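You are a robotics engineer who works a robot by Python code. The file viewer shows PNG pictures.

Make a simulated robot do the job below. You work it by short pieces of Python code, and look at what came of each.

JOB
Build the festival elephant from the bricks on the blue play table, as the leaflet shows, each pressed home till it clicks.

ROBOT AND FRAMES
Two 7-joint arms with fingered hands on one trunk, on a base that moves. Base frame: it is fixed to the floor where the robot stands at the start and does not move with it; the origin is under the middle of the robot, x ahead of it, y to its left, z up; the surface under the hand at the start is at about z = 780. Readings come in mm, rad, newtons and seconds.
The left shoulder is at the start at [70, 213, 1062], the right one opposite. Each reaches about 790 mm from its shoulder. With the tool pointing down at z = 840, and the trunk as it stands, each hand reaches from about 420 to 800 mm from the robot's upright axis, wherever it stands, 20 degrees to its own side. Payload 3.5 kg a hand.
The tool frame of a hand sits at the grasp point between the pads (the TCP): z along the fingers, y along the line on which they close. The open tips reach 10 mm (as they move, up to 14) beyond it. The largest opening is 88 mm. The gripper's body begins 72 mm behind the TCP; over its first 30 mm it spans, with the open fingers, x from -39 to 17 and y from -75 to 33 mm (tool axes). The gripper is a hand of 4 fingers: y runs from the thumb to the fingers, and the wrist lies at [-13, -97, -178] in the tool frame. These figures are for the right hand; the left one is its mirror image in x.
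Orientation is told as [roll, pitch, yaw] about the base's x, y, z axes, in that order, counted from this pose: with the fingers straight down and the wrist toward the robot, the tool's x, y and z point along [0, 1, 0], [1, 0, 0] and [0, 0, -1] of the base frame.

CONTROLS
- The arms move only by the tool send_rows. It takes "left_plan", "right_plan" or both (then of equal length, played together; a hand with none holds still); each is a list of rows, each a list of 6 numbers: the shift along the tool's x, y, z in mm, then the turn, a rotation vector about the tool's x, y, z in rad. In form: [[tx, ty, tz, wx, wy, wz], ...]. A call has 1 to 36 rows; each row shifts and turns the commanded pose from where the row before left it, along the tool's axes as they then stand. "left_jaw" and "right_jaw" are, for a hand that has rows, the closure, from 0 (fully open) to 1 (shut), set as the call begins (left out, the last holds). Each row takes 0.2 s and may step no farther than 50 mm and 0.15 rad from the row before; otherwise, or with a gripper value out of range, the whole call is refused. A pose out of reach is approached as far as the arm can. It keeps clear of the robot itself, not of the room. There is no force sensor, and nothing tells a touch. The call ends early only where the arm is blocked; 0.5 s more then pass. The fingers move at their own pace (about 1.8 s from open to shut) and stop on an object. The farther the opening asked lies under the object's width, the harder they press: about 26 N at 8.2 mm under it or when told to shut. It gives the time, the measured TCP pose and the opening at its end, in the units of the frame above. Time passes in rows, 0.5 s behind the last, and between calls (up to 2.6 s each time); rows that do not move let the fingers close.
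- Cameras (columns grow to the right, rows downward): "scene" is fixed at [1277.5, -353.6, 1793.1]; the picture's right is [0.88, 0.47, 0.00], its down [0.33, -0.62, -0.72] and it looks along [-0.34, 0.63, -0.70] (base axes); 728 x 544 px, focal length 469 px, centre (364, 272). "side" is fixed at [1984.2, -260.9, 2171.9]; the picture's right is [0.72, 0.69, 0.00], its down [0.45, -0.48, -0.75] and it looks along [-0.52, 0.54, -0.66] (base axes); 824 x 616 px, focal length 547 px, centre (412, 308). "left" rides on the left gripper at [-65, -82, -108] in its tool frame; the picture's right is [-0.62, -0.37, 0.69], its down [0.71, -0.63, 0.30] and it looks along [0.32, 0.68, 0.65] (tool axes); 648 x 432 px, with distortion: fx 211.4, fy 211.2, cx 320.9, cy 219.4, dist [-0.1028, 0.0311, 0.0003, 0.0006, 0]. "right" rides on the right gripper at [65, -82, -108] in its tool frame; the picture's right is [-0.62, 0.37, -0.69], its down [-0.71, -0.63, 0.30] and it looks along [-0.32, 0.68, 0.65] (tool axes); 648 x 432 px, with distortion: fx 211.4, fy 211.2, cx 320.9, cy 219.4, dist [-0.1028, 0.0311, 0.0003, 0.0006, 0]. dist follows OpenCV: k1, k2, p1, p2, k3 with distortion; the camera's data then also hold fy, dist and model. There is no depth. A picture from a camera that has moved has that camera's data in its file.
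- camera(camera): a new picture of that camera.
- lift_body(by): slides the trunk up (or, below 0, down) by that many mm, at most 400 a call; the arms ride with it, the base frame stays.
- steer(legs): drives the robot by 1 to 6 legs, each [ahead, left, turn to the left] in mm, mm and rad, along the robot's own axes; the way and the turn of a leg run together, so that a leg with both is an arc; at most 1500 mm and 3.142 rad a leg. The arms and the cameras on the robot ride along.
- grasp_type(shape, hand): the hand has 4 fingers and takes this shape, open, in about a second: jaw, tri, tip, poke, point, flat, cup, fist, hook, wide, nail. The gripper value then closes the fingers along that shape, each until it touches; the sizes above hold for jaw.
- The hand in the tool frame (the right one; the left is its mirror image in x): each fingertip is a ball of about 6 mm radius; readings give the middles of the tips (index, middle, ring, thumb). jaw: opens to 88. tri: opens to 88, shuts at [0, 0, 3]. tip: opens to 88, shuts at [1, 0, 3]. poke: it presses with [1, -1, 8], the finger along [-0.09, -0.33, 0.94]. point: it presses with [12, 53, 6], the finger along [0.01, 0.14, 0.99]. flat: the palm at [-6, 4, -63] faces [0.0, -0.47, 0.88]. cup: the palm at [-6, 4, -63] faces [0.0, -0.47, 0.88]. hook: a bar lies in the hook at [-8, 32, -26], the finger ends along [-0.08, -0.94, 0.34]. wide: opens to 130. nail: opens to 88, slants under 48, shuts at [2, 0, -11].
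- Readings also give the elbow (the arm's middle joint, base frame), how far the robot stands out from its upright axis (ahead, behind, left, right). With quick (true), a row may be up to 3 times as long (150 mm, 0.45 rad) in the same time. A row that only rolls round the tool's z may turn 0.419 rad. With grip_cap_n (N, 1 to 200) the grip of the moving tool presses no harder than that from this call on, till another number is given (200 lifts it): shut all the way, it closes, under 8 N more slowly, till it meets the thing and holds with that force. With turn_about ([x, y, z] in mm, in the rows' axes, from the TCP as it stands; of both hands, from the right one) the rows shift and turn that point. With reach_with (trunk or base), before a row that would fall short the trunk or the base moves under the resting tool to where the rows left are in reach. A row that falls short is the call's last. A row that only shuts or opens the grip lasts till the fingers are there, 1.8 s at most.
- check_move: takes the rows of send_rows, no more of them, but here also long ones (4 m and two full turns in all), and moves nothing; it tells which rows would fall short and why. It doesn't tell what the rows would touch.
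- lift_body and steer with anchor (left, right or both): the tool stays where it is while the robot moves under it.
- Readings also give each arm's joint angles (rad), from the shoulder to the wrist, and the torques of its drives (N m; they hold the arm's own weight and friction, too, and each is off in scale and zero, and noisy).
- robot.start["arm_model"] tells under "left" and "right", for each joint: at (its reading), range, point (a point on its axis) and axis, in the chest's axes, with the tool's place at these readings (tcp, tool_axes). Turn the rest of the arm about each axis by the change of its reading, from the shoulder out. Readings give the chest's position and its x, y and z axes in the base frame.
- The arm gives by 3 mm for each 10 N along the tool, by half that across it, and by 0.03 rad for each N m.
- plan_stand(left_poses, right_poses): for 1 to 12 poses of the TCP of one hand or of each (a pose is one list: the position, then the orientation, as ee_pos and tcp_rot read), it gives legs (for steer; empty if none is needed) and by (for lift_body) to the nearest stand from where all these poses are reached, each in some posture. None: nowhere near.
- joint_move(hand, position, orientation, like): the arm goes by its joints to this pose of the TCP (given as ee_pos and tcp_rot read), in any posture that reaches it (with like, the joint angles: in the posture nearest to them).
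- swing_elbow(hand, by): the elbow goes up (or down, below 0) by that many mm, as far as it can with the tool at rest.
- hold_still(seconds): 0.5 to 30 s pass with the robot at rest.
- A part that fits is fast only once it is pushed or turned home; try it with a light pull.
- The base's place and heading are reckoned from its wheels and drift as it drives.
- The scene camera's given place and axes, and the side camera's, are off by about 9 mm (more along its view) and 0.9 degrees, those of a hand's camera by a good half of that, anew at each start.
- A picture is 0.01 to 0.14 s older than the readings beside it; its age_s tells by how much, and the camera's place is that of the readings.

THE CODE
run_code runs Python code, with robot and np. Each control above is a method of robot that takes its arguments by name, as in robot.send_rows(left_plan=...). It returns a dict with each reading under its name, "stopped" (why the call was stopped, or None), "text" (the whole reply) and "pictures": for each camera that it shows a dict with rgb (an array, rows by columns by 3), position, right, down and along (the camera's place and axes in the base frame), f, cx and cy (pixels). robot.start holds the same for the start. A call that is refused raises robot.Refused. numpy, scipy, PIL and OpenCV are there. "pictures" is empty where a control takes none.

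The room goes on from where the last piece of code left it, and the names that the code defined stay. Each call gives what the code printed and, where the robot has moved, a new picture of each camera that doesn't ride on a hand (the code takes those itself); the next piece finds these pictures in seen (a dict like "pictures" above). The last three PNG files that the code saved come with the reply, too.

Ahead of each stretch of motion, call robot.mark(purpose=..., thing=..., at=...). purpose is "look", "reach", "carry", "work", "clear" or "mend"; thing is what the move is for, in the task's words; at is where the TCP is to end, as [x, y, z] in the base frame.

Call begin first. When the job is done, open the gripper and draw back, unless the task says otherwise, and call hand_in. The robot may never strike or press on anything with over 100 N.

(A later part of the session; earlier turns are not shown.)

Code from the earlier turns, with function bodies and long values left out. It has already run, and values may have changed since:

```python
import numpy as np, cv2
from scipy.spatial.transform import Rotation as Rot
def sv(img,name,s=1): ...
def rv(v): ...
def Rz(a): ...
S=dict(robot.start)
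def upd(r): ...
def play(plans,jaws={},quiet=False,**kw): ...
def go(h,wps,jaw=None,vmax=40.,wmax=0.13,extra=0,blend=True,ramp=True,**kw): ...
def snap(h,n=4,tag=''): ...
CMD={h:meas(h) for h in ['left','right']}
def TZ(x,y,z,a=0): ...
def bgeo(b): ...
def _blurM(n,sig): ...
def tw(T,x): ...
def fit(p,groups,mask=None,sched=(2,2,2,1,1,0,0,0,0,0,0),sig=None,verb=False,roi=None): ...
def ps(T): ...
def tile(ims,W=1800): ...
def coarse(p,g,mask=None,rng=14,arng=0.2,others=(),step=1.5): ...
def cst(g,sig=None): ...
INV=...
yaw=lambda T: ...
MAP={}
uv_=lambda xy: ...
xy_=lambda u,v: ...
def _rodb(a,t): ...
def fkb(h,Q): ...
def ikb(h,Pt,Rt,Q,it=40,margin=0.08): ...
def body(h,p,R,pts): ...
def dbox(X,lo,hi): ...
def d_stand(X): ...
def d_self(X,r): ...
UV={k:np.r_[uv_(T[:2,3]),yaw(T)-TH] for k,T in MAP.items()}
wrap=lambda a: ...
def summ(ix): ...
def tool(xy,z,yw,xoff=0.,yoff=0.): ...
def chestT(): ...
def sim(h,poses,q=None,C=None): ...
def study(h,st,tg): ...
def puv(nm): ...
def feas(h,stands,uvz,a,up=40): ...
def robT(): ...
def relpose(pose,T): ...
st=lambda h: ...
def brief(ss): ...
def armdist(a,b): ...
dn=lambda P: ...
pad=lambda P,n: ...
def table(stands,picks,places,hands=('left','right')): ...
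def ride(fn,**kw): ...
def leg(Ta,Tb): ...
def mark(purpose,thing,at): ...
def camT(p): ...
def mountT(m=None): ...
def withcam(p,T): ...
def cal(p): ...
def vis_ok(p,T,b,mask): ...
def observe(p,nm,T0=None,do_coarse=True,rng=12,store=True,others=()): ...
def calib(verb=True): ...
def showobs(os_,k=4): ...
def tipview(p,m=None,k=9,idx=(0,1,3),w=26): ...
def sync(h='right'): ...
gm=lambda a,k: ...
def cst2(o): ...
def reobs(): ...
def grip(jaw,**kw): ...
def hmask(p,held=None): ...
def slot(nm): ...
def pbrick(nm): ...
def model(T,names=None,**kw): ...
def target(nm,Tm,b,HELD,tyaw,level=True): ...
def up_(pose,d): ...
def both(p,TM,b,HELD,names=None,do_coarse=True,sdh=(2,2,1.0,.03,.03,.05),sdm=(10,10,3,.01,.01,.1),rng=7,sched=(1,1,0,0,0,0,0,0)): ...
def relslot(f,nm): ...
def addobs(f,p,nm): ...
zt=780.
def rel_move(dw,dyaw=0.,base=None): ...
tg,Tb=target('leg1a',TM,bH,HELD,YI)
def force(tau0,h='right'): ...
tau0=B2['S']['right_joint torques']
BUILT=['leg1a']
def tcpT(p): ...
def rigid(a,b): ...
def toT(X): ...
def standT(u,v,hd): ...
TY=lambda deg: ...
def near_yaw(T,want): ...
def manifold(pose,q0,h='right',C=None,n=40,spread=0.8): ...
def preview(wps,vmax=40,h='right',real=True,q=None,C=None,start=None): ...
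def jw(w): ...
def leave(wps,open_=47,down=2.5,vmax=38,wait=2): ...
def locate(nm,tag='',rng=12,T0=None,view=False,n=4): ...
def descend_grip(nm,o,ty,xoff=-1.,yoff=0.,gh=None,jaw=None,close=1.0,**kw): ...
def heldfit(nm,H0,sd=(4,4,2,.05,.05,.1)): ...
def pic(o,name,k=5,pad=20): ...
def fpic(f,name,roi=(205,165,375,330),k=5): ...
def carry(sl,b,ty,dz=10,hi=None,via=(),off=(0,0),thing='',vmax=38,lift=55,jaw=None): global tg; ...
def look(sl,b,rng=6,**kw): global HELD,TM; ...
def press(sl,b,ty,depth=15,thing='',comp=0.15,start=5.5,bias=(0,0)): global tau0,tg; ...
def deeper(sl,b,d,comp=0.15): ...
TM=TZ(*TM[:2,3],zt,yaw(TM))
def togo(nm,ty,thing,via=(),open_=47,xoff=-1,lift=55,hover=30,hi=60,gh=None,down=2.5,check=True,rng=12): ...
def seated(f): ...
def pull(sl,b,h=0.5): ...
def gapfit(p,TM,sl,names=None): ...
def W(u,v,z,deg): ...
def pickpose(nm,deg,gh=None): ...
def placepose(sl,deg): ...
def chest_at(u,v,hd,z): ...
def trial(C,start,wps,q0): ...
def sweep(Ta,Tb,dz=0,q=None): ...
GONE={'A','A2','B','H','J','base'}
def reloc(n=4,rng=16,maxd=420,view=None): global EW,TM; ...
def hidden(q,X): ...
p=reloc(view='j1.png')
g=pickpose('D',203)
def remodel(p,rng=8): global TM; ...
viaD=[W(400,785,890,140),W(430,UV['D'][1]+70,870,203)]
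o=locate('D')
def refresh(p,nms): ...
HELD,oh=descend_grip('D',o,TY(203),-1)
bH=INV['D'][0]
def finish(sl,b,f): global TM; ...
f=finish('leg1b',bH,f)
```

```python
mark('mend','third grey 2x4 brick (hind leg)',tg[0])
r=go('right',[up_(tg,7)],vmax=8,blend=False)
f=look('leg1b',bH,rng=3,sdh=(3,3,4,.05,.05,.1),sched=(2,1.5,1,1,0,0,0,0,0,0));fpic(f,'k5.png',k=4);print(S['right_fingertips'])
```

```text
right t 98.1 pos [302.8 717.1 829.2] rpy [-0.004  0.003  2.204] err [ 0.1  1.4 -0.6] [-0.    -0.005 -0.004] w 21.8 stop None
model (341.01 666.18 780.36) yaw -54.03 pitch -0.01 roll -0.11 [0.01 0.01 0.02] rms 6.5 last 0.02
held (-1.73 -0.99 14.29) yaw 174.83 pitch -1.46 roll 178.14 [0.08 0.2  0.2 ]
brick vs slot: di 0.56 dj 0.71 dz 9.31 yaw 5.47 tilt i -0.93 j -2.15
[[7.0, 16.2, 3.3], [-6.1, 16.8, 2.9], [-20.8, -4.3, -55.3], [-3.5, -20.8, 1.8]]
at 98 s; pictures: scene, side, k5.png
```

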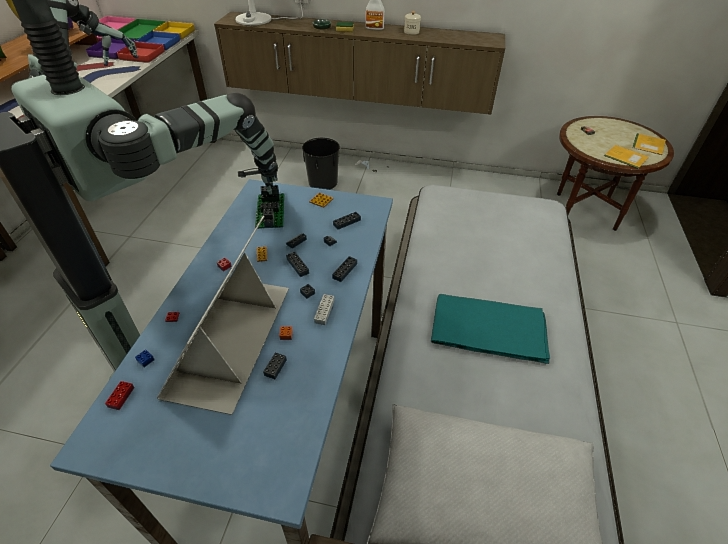

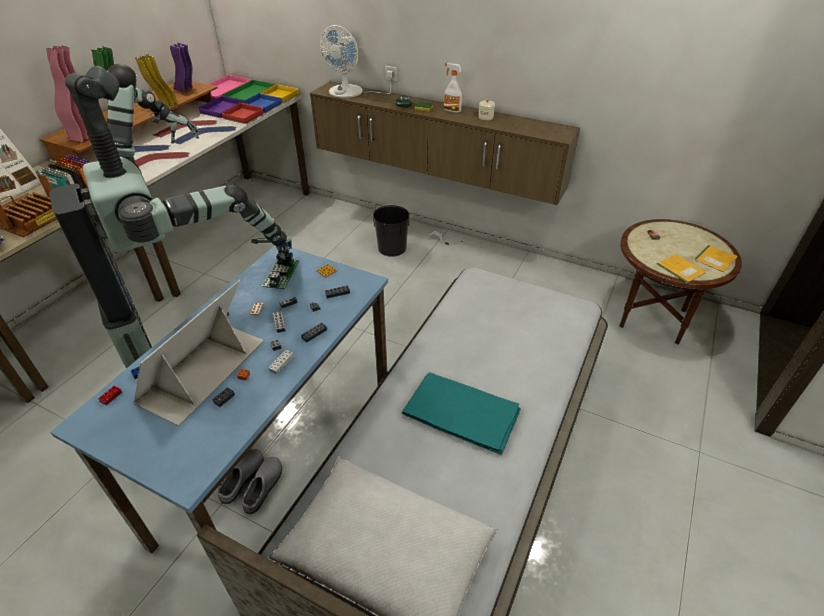

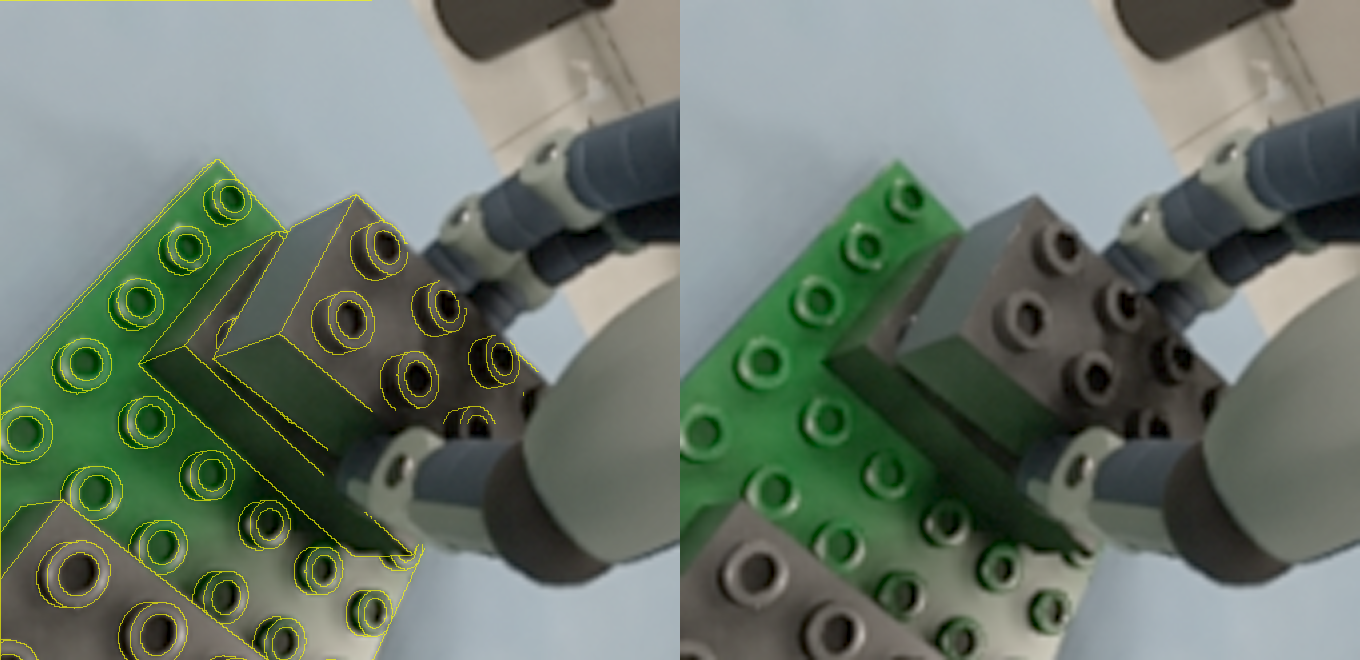

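```python
def tilt(D): return np.degrees(Rot.from_matrix(D[:3,:3]@Rz(-yaw(D))).as_rotvec()[:2])
def lev(T): return TZ(*T[:3,3],yaw(T))
def tgt(sl,b,ty,bias=(0,0)):
    """full pose; the relative tilt is corrected only by what exceeds the noise"""
    t0,Tb=target(sl,TM,b,HELD,ty,True);t1,_=target(sl,TM,b,HELD,ty,False);w=Rot.from_matrix(t1[1]@t0[1].T).as_rotvec();a=np.linalg.norm(w)
    R=rv(w*max(0,1-0.005/max(a,1e-9)))@t0[1];return Tb[:3,3]-R@HELD[:3,3]+TM[:3,:3]@[bias[0],bias[1],0],R
def align(sl,b,ty,dz=6.5,bias=(0,0),**kw):
    global tg
    tg=tgt(sl,b,ty,bias);sync();r=go('right',[up_(tg,dz)],vmax=6,wmax=0.06);return look(sl,b,rng=3,**kw)
def touch(sl,b,ty,dz=1.,bias=(0,0),thing=''):
    global tg,tau0
    tg=tgt(sl,b,ty,bias);sync();tau0=S['right_joint torques'];z=CMD['right'][0][2]-tg[0][2]
    if thing: mark('work',thing+': press home',tg[0])
    P=[up_(tg,max(z-1,6.5))]+[up_(tg,x) for x in np.linspace(max(z-1,6.5),dz,max(3,int((z-dz)/2.5)+1))[1:]]
    r=play({'right':P});print('force in tool',(tg[1].T@force(tau0)).round(1));return look(sl,b,rng=3,sdh=(3,3,3,.05,.05,.05))
def push(sl,b,depth,comp=0.15):
    z0=CMD['right'][0][2]-tg[0][2];c=CMD['right'];P=[]
    for z in np.linspace(z0,-depth,int(np.ceil((z0+depth)/4))+1)[1:]: P.append((c[0]+[0,0,z-z0]-c[1][:,1]*comp*(z0-z),c[1]))
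    r=play({'right':P});print('force in tool',(tg[1].T@force(tau0)).round(1));return look(sl,b,rng=3,sdh=(3,3,4,.05,.05,.05))
def aligned(f,tol=0.7,atol=1.0): D=f['D'];return np.abs(D[:2,3]).max()<tol and abs((np.degrees(yaw(D))+45)%90-45)<atol
f=align('leg1b',bH,TY(108),7,bias=(-.2,.1))
if aligned(f,1.0,1.2): f=touch('leg1b',bH,TY(108),bias=(-.2,.1),thing='third grey 2x4 brick')
fpic(f,'k6.png',k=4)
```

```text
right t 99.0 pos [301.3 715.7 827.3] rpy [-0.016 -0.031  2.114] err [-0.6 -1.3  0.4] [-0.     0.002  0.006] w 21.8 stop None
model (340.50 664.92 780.29) yaw -54.01 pitch 0.06 roll -0.02 [0.01 0.01 0.02] rms 6.4 last 0.02
held (-1.63 -1.27 13.97) yaw 174.86 pitch -1.44 roll 178.06 [0.07 0.19 0.18]
brick vs slot: di 0.02 dj -0.12 dz 7.71 yaw 0.29 tilt i -0.35 j -0.32
right t 100.0 pos [301.2 715.7 821.9] rpy [-0.026 -0.038  2.106] err [-0.1 -0.3  1.3] [ 0.008 -0.003 -0.003] w 21.9 stop None
force in tool [-0.3 -2.1 -8.1]
model (340.62 664.88 779.75) yaw -54.32 pitch -0.08 roll 0.05 [0.01 0.01 0.02] rms 6.6 last 0.06
held (-2.27 -1.05 13.77) yaw 175.17 pitch -1.45 roll 177.73 [0.07 0.23 0.2 ]
brick vs slot: di -0.28 dj 0.22 dz 3.25 yaw -0.20 tilt i 0.16 j -0.14
at 100 s; pictures: scene, side, k6.png
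```

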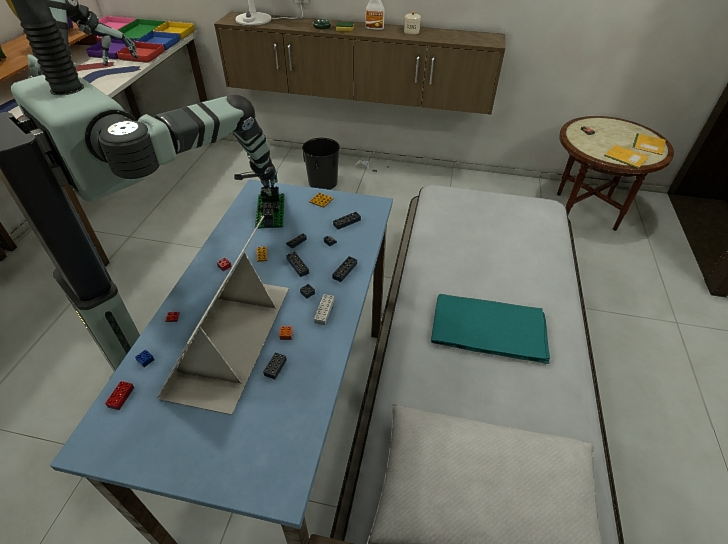

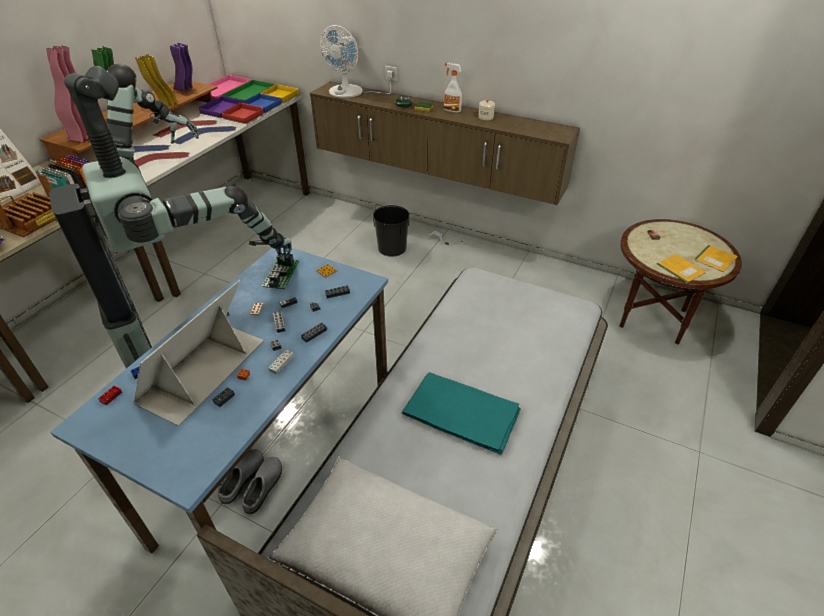

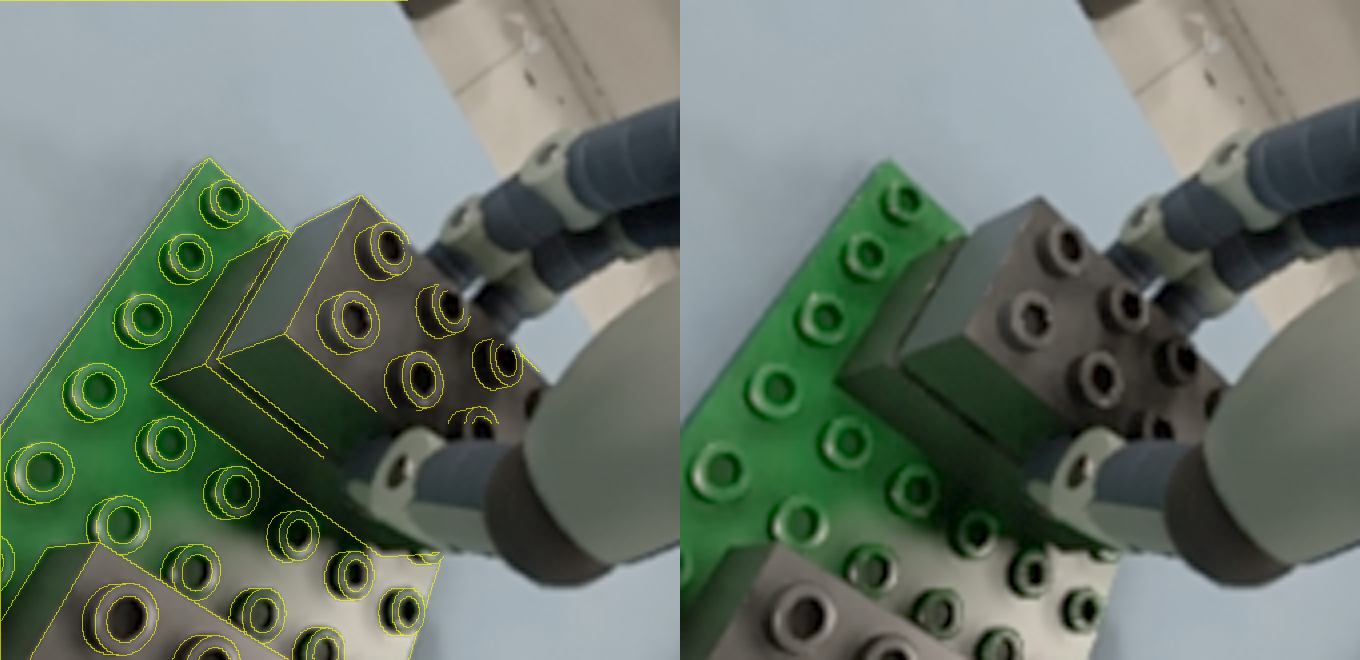

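```python
f=push('leg1b',bH,6)
if aligned(f,0.8,1.5): f=push('leg1b',bH,12.5)
fpic(f,'k7.png',k=4);print(S['right_fingertips'])
```

```text
right t 100.5 pos [301.  716.8 820.9] rpy [-0.028 -0.043  2.106] err [-0.8  1.7  7.3] [ 0.013 -0.002 -0.003] w 22.2 stop None
force in tool [ -0.1  -6.6 -22.1]
model (340.77 665.58 779.92) yaw -54.27 pitch 0.00 roll 0.10 [0.01 0.01 0.02] rms 7.0 last 0.01
held (-2.17 -2.13 12.42) yaw 175.31 pitch -1.55 roll 177.24 [0.06 0.2  0.17]
brick vs slot: di 0.21 dj 0.03 dz 3.29 yaw -0.38 tilt i 0.14 j -0.44
right t 101.2 pos [300.8 716.8 817.4] rpy [-0.027 -0.047  2.105] err [-1.5  2.6 10.3] [ 0.016  0.    -0.004] w 22.1 stop None
force in tool [ -1.2  -4.8 -27.3]
model (340.82 665.29 780.21) yaw -54.30 pitch 0.02 roll 0.04 [0.01 0.01 0.02] rms 7.0 last 0.02
held (-2.15 -3.00 11.05) yaw 175.46 pitch -1.43 roll 176.93 [0.04 0.15 0.13]
brick vs slot: di 0.70 dj -0.20 dz 0.79 yaw -0.56 tilt i 0.28 j -0.53
[[7.5, 15.0, 2.5], [-8.6, 17.5, 1.9], [-20.8, -4.3, -55.3], [-3.4, -22.4, 1.9]]
at 101 s; pictures: scene, side, k7.png
```

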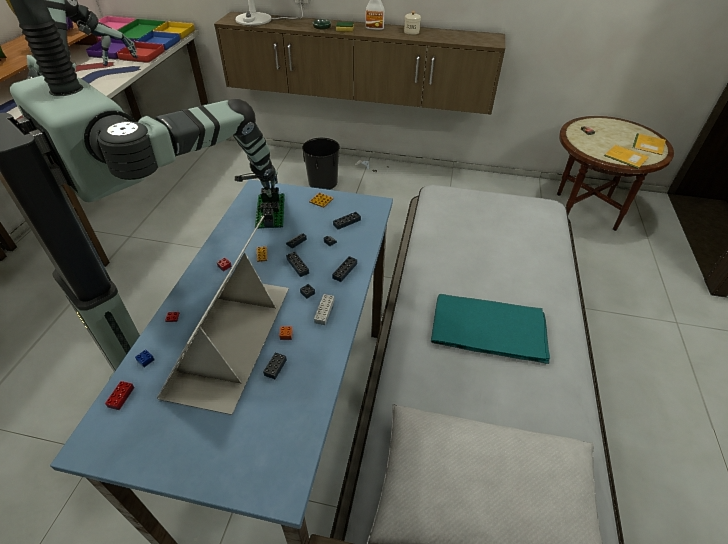

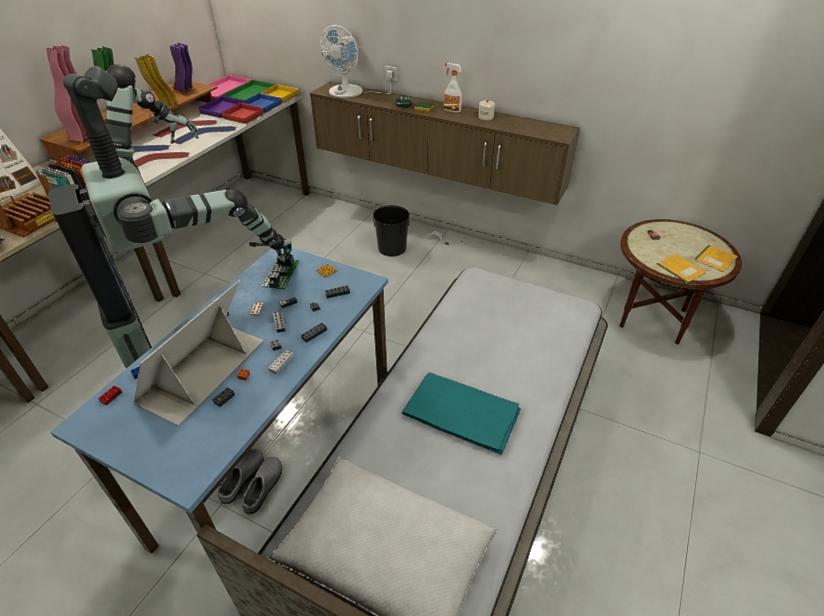

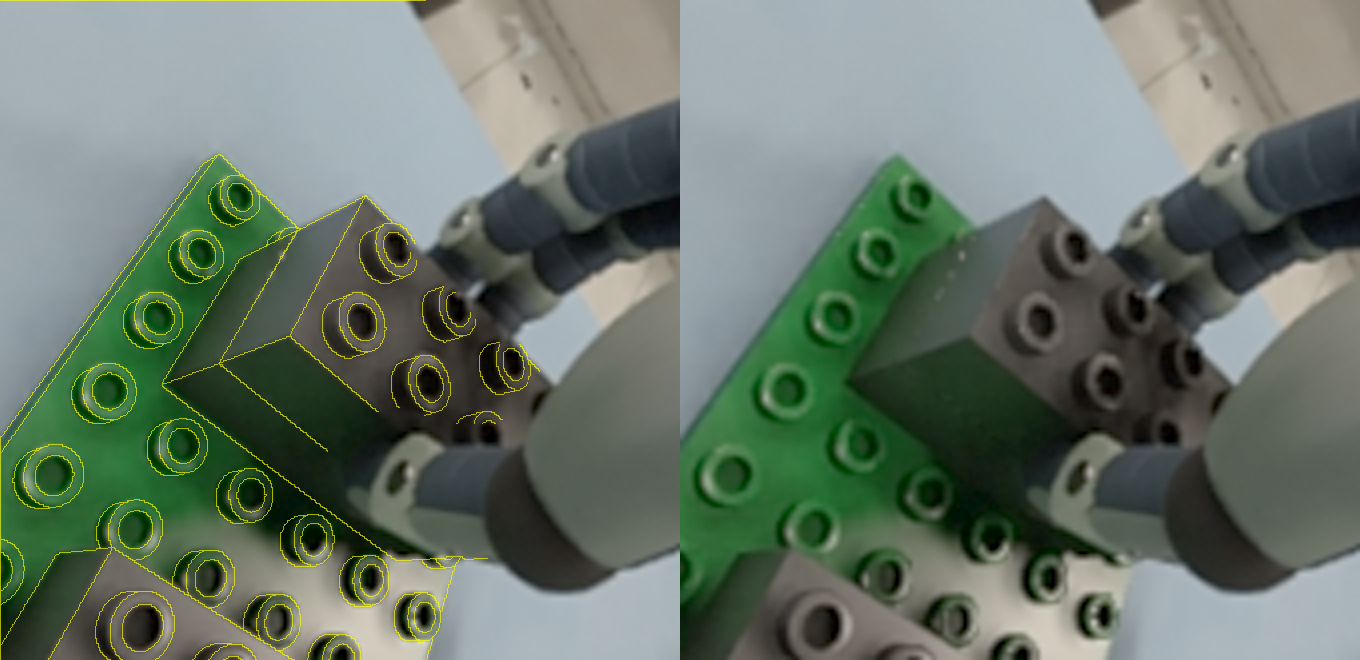

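```python
def finish(sl,b,f):
    global TM
    ok0=aligned(f,1.2,1.5);D=gapfit(f['p'],f['TM'],sl);f['D']=D
    if not(ok0 and seated(f) and abs(D[2,3])<0.4): print('NOT SEATED');return f
    f=pull(sl,b);ok0=aligned(f,1.2,1.5);f['D']=gapfit(f['p'],f['TM'],sl)
    if ok0 and seated(f): BUILT.append(sl);TM=TZ(*TM[:2,3],zt,yaw(TM));print('built',len(BUILT))
    else: print('LOOSE?')
    return f
f=finish('leg1b',bH,f);fpic(f,'k8.png',k=4)
```

```text
gap of leg1b: 0.07 mm, tilt 0.00 -0.16
right t 102.2 pos [301.8 716.8 820.3] rpy [-0.023 -0.039  2.106] err [0.5 0.8 0.2] [ 0.007 -0.    -0.003] w 22.1 stop None
model (341.20 665.31 781.25) yaw -54.64 pitch 0.21 roll -0.01 [0.01 0.01 0.02] rms 6.9 last 0.10
held (-2.11 -2.46 12.99) yaw 175.67 pitch -1.26 roll 177.55 [0.05 0.19 0.16]
brick vs slot: di 0.46 dj -0.10 dz 0.53 yaw -0.37 tilt i 0.24 j -0.54
plate lifted by 1.3
gap of leg1b: -0.02 mm, tilt -0.05 -0.27
built 5
at 102 s; pictures: scene, side, k8.png
```

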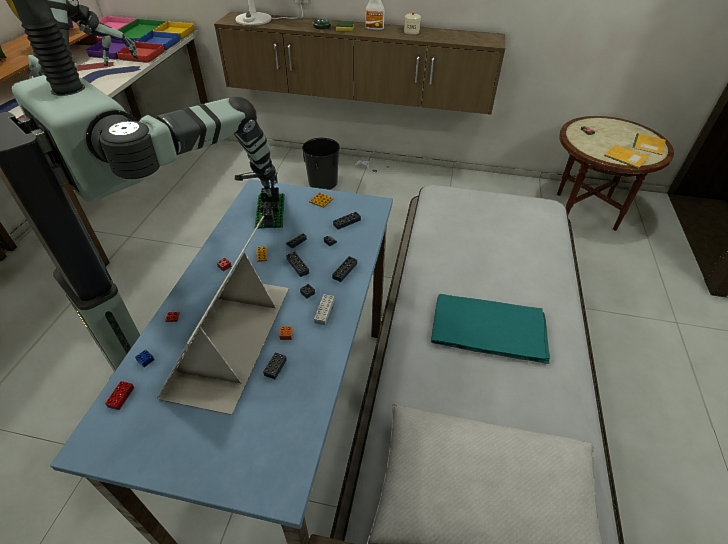

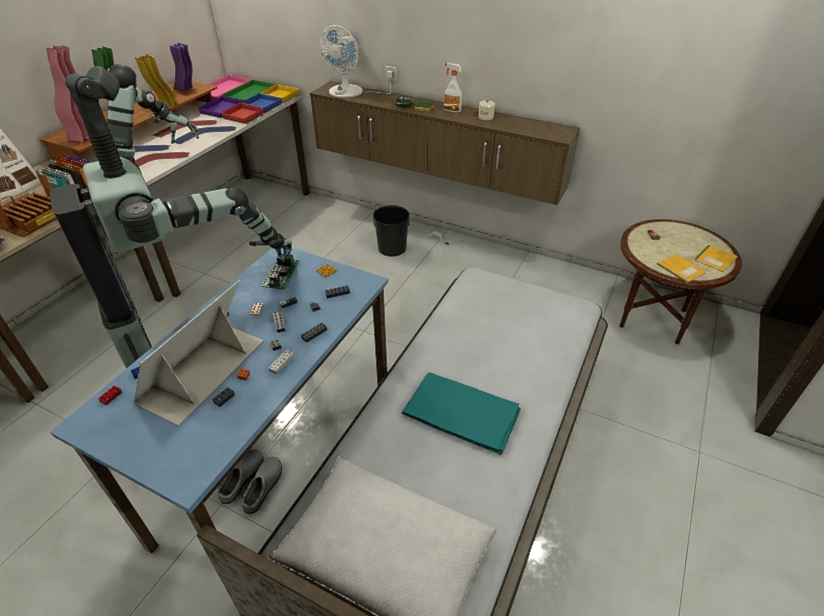

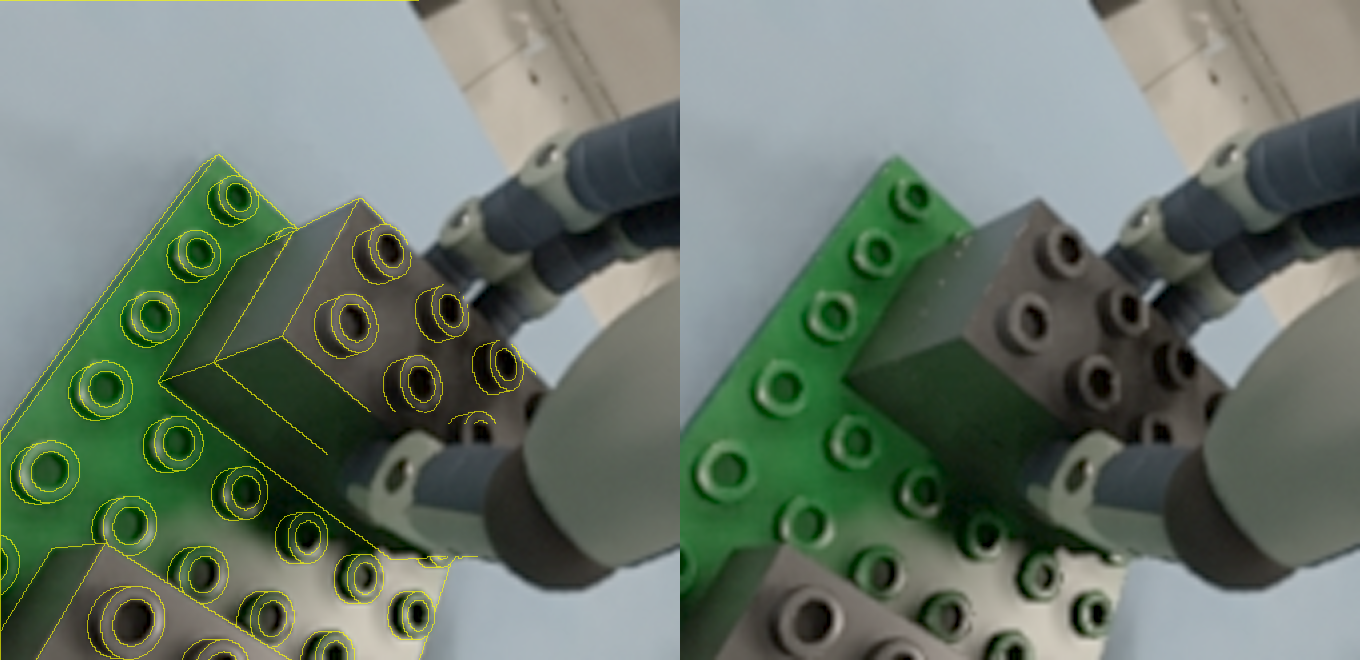

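```python
o=togo('C',TY(172),'fourth grey 2x4 brick (behind the leaflet)',via=[W(400,790,890,140),W(430,UV['C'][1]+90,870,172)],hi=45,down=1.5)
if o and o['rms']<8:
    refresh(o['p'],[nm for nm in['orange','white'] if vis_ok(o['q'],MAP[nm],INV[nm][0],o['mk'])>0.6])
    HELD,oh=descend_grip('C',o,TY(172),-1);bH=INV['C'][0]
    if HELD is not None:
        GONE.add('C');f=carry('leg2b',bH,TY(108),dz=12,via=[W(430,UV['C'][1]+110,880,172),W(400,785,890,140)],thing='fourth grey 2x4 brick (front leg)');fpic(f,'l1.png')
```

```text
rows 24 e 0 leaf 49 self 44 q [ 1.27  1.14 -0.4   0.96 -1.1  -0.93 -2.52] q4max 1.47 worst leaf (49, 3) lowest arm z 964
every row is in reach
right t 108.9 pos [759.5 146.3 824.3] rpy [-4.000e-03  2.000e-03 -2.974e+00] err [-0.6 -0.9 -1.7] [ 0.004 -0.001 -0.004] w 46.6 stop None
[1.237, 1.141, -0.394, 0.948, -1.136, -0.902, -2.506]
47 C (760.94 149.13 780.36) yaw 99.71 pitch 0.15 roll -0.08 rms 2.7 last 0.01
  in tool (-2.38 -1.81 43.95) yaw 179.89 pitch -0.38 roll -179.96
47 white (763.77 369.15 780.40) yaw 107.28 pitch -0.11 roll -0.21 rms 7.2 last 0.01
right t 110.3 pos [759.9 147.3 796.9] rpy [-0.004  0.    -2.974] err [-1.2 -0.8  0.5] [ 0.004  0.001 -0.002] w 46.6 stop None
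48 C (760.21 148.61 780.80) yaw 99.86 pitch 0.35 roll 0.07 rms 2.3 last 0.01
  in tool (-1.17 -0.53 16.11) yaw 179.74 pitch -0.58 roll -179.93
right t 111.6 pos [759.7 147.6 796.9] rpy [-0.004  0.    -2.974] err [-1.4 -0.5  0.5] [ 0.004  0.001 -0.002] w 28.6 stop None
[[6.9, 18.3, 2.9], [-7.4, 18.3, 2.2], [-20.6, -6.3, -46.9], [0.5, -22.3, 2.5]]
held (-0.83 -0.71 16.16) yaw 178.65 pitch -0.56 roll 179.73 rms 2.9 [0.14 0.08 0.15]
rows 23 e 0 leaf 48 self 51 q [ 1.68 -0.03  0.26  1.45 -0.21  0.21 -0.85] q4max 1.56 worst leaf (48, 3) lowest arm z 954
every row is in reach
right t 117.6 pos [337.2 666.8 831.4] rpy [0.004 0.004 2.164] err [-2.9  1.4 -2. ] [-0.006  0.001 -0.   ] w 22.1 stop None
[1.658, 0.012, 0.312, 1.454, -0.185, 0.211, -0.897]
model (339.71 663.86 780.74) yaw -54.72 pitch -0.08 roll 0.10 [0.01 0.01 0.02] rms 6.7 last 0.01
held (-0.48 0.09 15.98) yaw 179.53 pitch -0.51 roll -179.64 [0.07 0.19 0.17]
brick vs slot: di -3.81 dj 0.13 dz 9.42 yaw -0.82 tilt i -0.84 j 0.23
at 118 s; pictures: scene, side, l1.png
```

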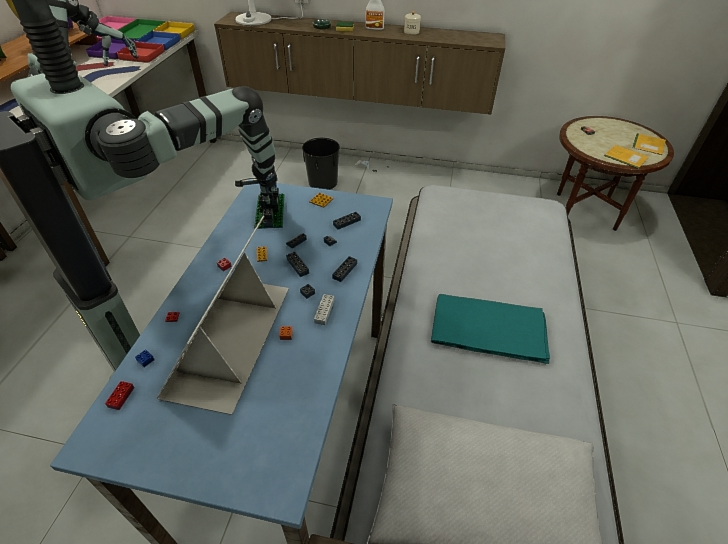

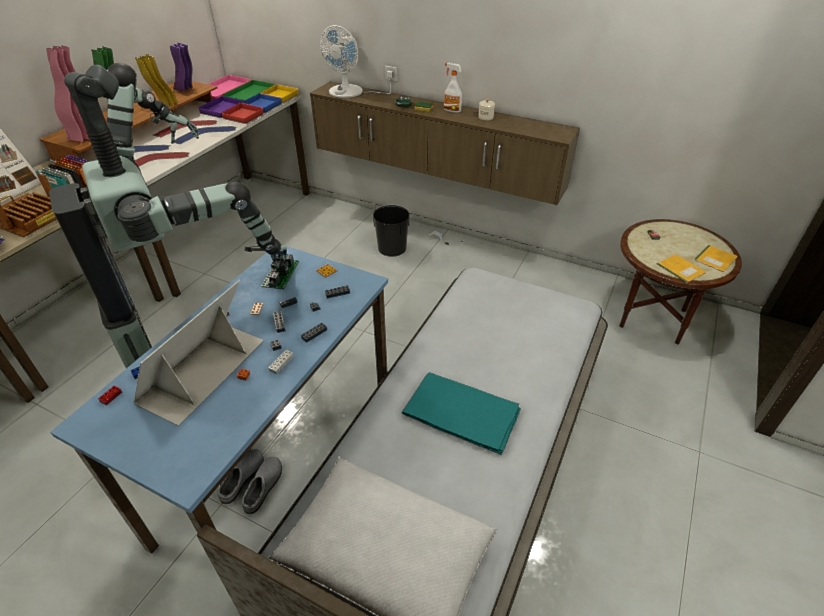

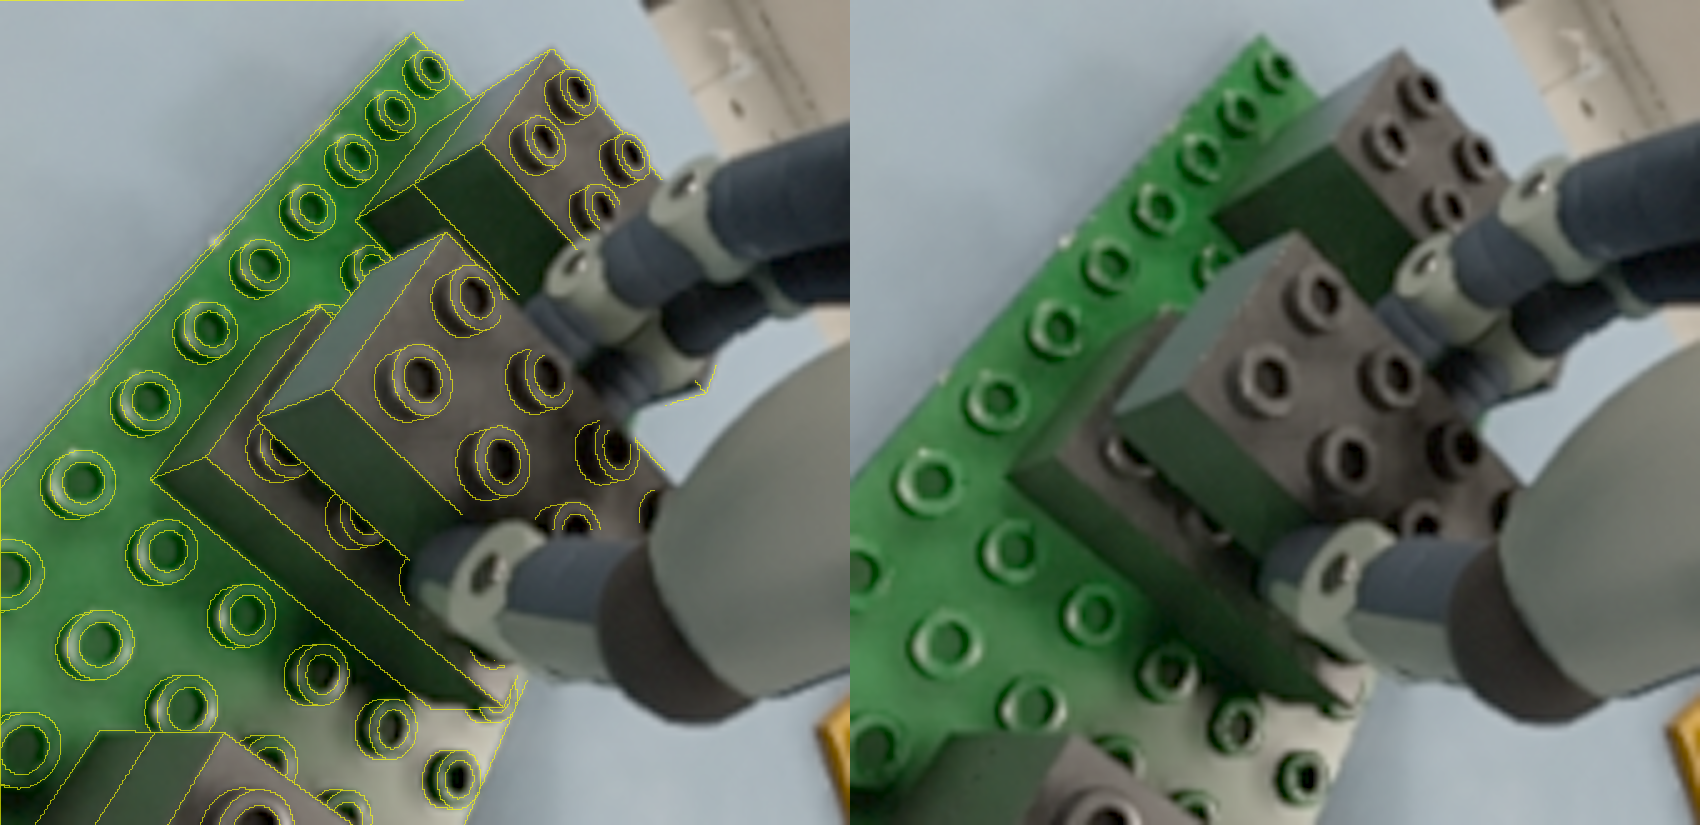

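```python
def look(sl,b,rng=6,**kw):
    global TM,HELD
    p=snap('right',5,'over'+sl);f=both(p,TM,b,HELD,rng=rng,**kw);f['p']=p;f['D']=relslot(f,sl);TM,HELD=f['TM'],f['HELD'];return f
def place(sl,b,ty,f,depth,thing,comp=0.15,fin=True):
    for k in range(2):
        if aligned(f,1.0,1.2) and f['D'][2,3]<13: break
        f=align(sl,b,ty,7,sdh=(1,1,0.35,.02,.02,.03))
    if not aligned(f,1.0,1.2): print('NOT ALIGNED');return f
    f=touch(sl,b,ty,thing=thing)
    if not aligned(f,0.8,1.0): print('OFF AT TOUCH');return f
    f=push(sl,b,depth,comp)
    return finish(sl,b,f) if fin else f
f=place('leg2b',bH,TY(108),f,13.5,'fourth grey 2x4 brick');fpic(f,'l2.png',k=4)
```

```text
right t 118.5 pos [339.7 662.4 830.3] rpy [-0.012  0.007  2.183] err [ 0.5 -1.1  1.3] [ 0.001 -0.006  0.005] w 22.0 stop None
model (339.29 663.74 782.25) yaw -54.65 pitch -0.01 roll -0.01 [0.01 0.01 0.02] rms 5.9 last 0.01
held (-0.24 0.04 16.01) yaw 179.07 pitch -0.83 roll -179.96 [0.07 0.17 0.16]
brick vs slot: di 1.41 dj -0.01 dz 6.78 yaw 0.66 tilt i -0.14 j -0.37
right t 119.0 pos [339.8 663.4 828.4] rpy [-0.003  0.     2.173] err [ 0.8 -0.1 -2.1] [-0.003  0.005  0.002] w 22.0 stop None
model (340.14 663.15 779.87) yaw -54.73 pitch -0.07 roll -0.06 [0.01 0.01 0.02] rms 6.6 last 0.01
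held (-0.15 0.03 16.00) yaw 178.89 pitch -0.99 roll -179.89 [0.07 0.17 0.15]
brick vs slot: di -0.39 dj 0.02 dz 7.27 yaw 0.35 tilt i -0.75 j 0.18
right t 119.8 pos [341.4 663.9 825.6] rpy [-0.011  0.     2.162] err [1.5 0.9 3.5] [ 0.002  0.001 -0.005] w 21.9 stop None
force in tool [-0.1  0.2 -3.4]
model (341.68 664.11 781.19) yaw -54.81 pitch 0.02 roll -0.06 [0.01 0.01 0.02] rms 6.6 last 0.01
held (-0.11 -0.08 15.71) yaw 178.77 pitch -1.05 roll 179.83 [0.08 0.22 0.2 ]
brick vs slot: di 0.09 dj -0.10 dz 3.45 yaw -0.09 tilt i -0.36 j -0.20
right t 121.0 pos [337.9 663.3 819.7] rpy [-0.015 -0.009  2.165] err [-3.2  2.1 12.1] [ 0.011  0.003 -0.002] w 22.9 stop None
force in tool [  2.   -7.2 -32.4]
model (339.56 663.12 781.04) yaw -54.75 pitch -0.04 roll -0.01 [0.01 0.01 0.02] rms 6.4 last 0.01
held (-0.91 -1.08 13.49) yaw 178.68 pitch -1.31 roll 179.74 [0.08 0.24 0.2 ]
brick vs slot: di -0.11 dj -0.17 dz -0.09 yaw 0.12 tilt i -0.43 j 0.28
gap of leg2b: -0.03 mm, tilt -0.10 0.07
right t 122.2 pos [340.  662.9 821.2] rpy [-1.300e-02  2.000e-03  2.164e+00] err [ 0.1 -0.1 -0.4] [ 0.001 -0.001 -0.003] w 22.2 stop None
model (341.83 662.49 780.82) yaw -56.65 pitch -0.56 roll 0.08 [0.01 0.01 0.02] rms 6.0 last 0.01
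held (-1.13 -0.25 15.80) yaw -179.56 pitch -1.25 roll -179.41 [0.07 0.22 0.18]
brick vs slot: di -0.84 dj 0.07 dz -0.65 yaw 0.20 tilt i -0.58 j 1.03
plate lifted by -0.2
gap of leg2b: -0.05 mm, tilt -0.19 0.13
built 6
at 122 s; pictures: scene, side, l2.png
```

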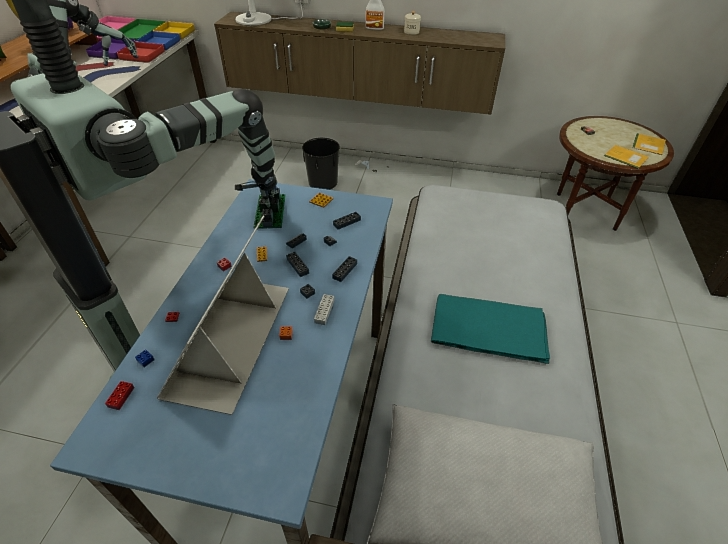

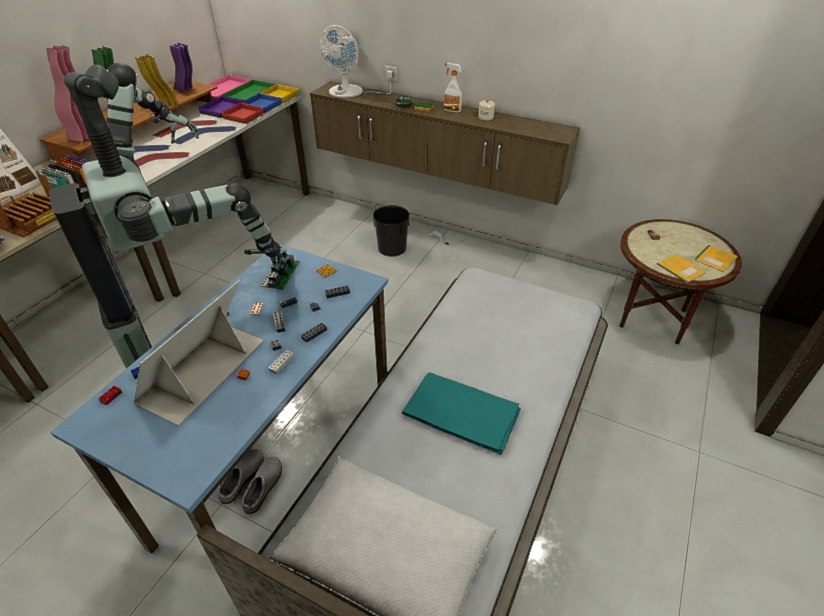

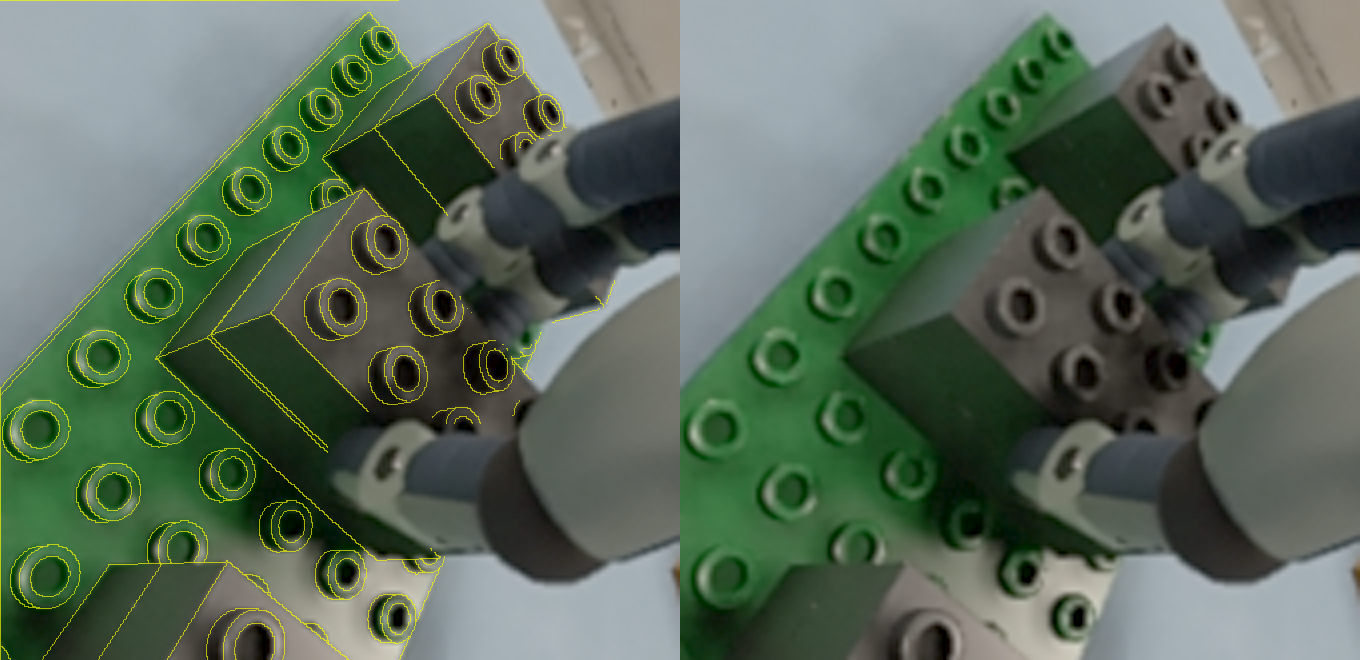

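```python
o=togo('G',TY(46),'first grey 2x6 brick',down=1.5,hover=36)
r=robot.grasp_type(shape='wide',hand='right');upd(r);print(S['right_width'],S['right_fingertips'])
o=locate('G',T0=o['T'],rng=4);sv(o['p']['rgb'][120:432,130:480],'m1.png',3)
```

```text
rows 11 e 0 leaf 135 self 55 q [ 1.5   0.24  0.37  0.89  0.24  0.06 -0.26] q4max 1.59 worst leaf (110, 17) lowest arm z 970
every row is in reach
right t 126.1 pos [610.8 745.3 832.6] rpy [-1.000e-03 -1.000e-03  1.118e+00] err [1.4 0.4 0.6] [ 0.    -0.001 -0.004] w 46.6 stop None
[1.51, 0.243, 0.367, 0.915, 0.241, 0.075, -0.251]
56 G (611.05 748.15 779.87) yaw 64.58 pitch -0.34 roll -0.38 rms 6.1 last 0.01
  in tool (1.07 2.62 52.73) yaw 89.47 pitch 0.28 roll 179.68
127.4 [[5.6, 69.2, -11.0], [-9.0, 67.0, -8.6], [-23.7, 61.1, -8.9], [-1.3, -68.3, -12.0]]
57 G (611.45 747.90 780.04) yaw 64.51 pitch -0.30 roll -0.37 rms 5.9 last 0.01
  in tool (0.43 2.88 52.97) yaw 89.55 pitch 0.25 roll 179.69
at 127 s; pictures: scene, side, m1.png
```

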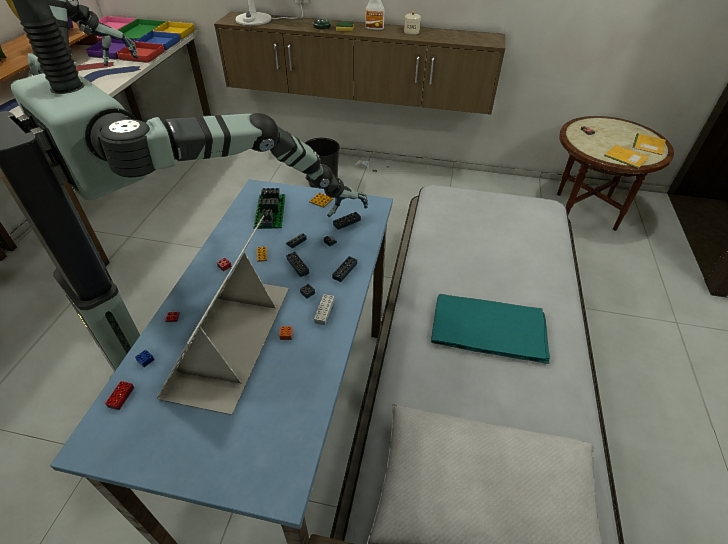

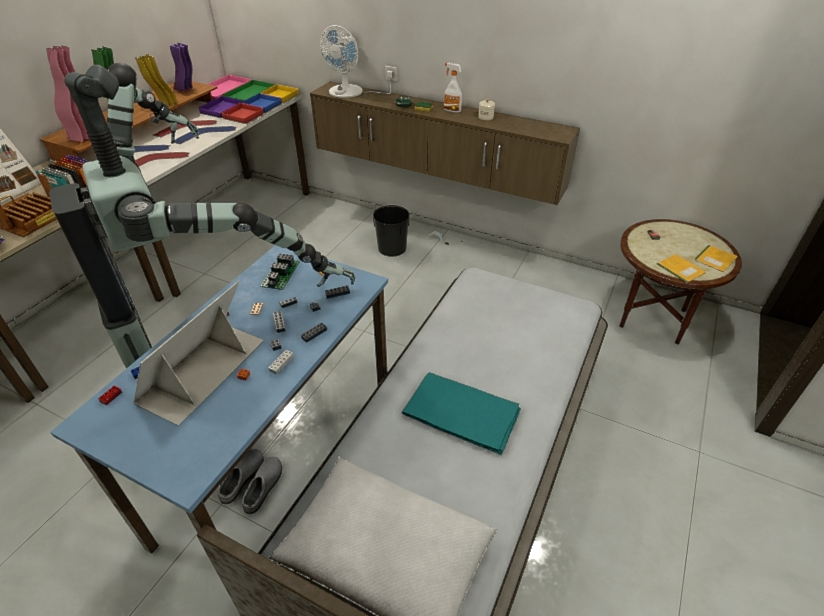

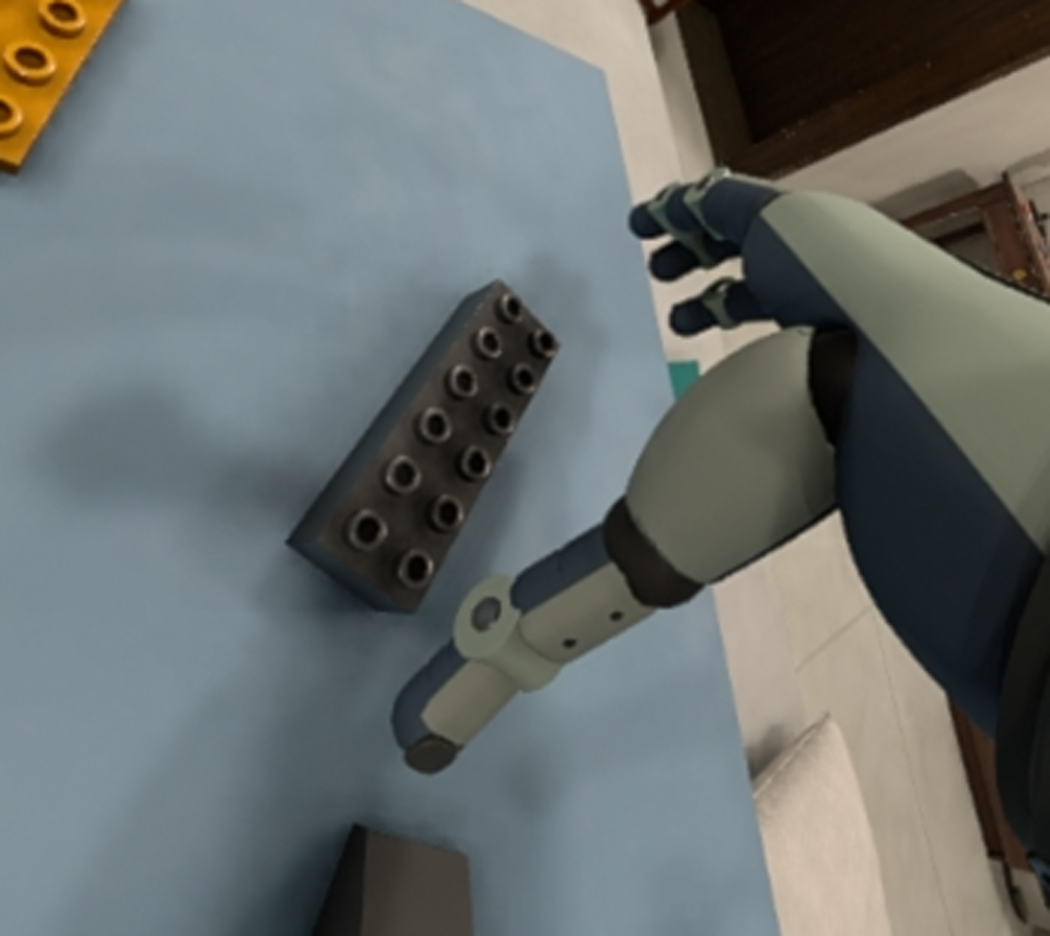

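```python
def grip(jaw,n=1,**kw): return play({'right':[CMD['right']]*n},{'right':jaw},**kw)
HELD,oh=descend_grip('G',o,TY(46),0,gh=12.5,jaw=1-113/130,close=0.42,n=2);bH=INV['G'][0]
sv(oh['p']['rgb'][150:400,180:440],'m2.png',4);pic(oh,'m3.png',4,10)
```

```text
right t 128.6 pos [610.6 746.9 793. ] rpy [ 0.005 -0.005  1.127] err [-0.8 -1.   0.5] [0.007 0.002 0.001] w 113.4 stop None
58 G (611.08 746.87 780.25) yaw 64.56 pitch -0.35 roll -0.56 rms 6.2 last 0.01
  in tool (-0.51 0.11 12.75) yaw 90.01 pitch 0.06 roll 179.16
right t 130.1 pos [610.5 746.8 794.2] rpy [ 0.005 -0.007  1.127] err [-0.9 -1.1  1.7] [0.008 0.002 0.001] w 83.0 stop None
[[5.2, 53.8, -0.1], [-10.2, 52.0, 3.0], [-23.1, 46.3, -0.1], [0.8, -50.4, 1.7]]
held (-0.38 3.00 13.96) yaw 90.67 pitch -0.09 roll 179.15 rms 6.6 [0.08 0.08 0.1 ]
at 130 s; pictures: scene, side, m2.png, m3.png
```

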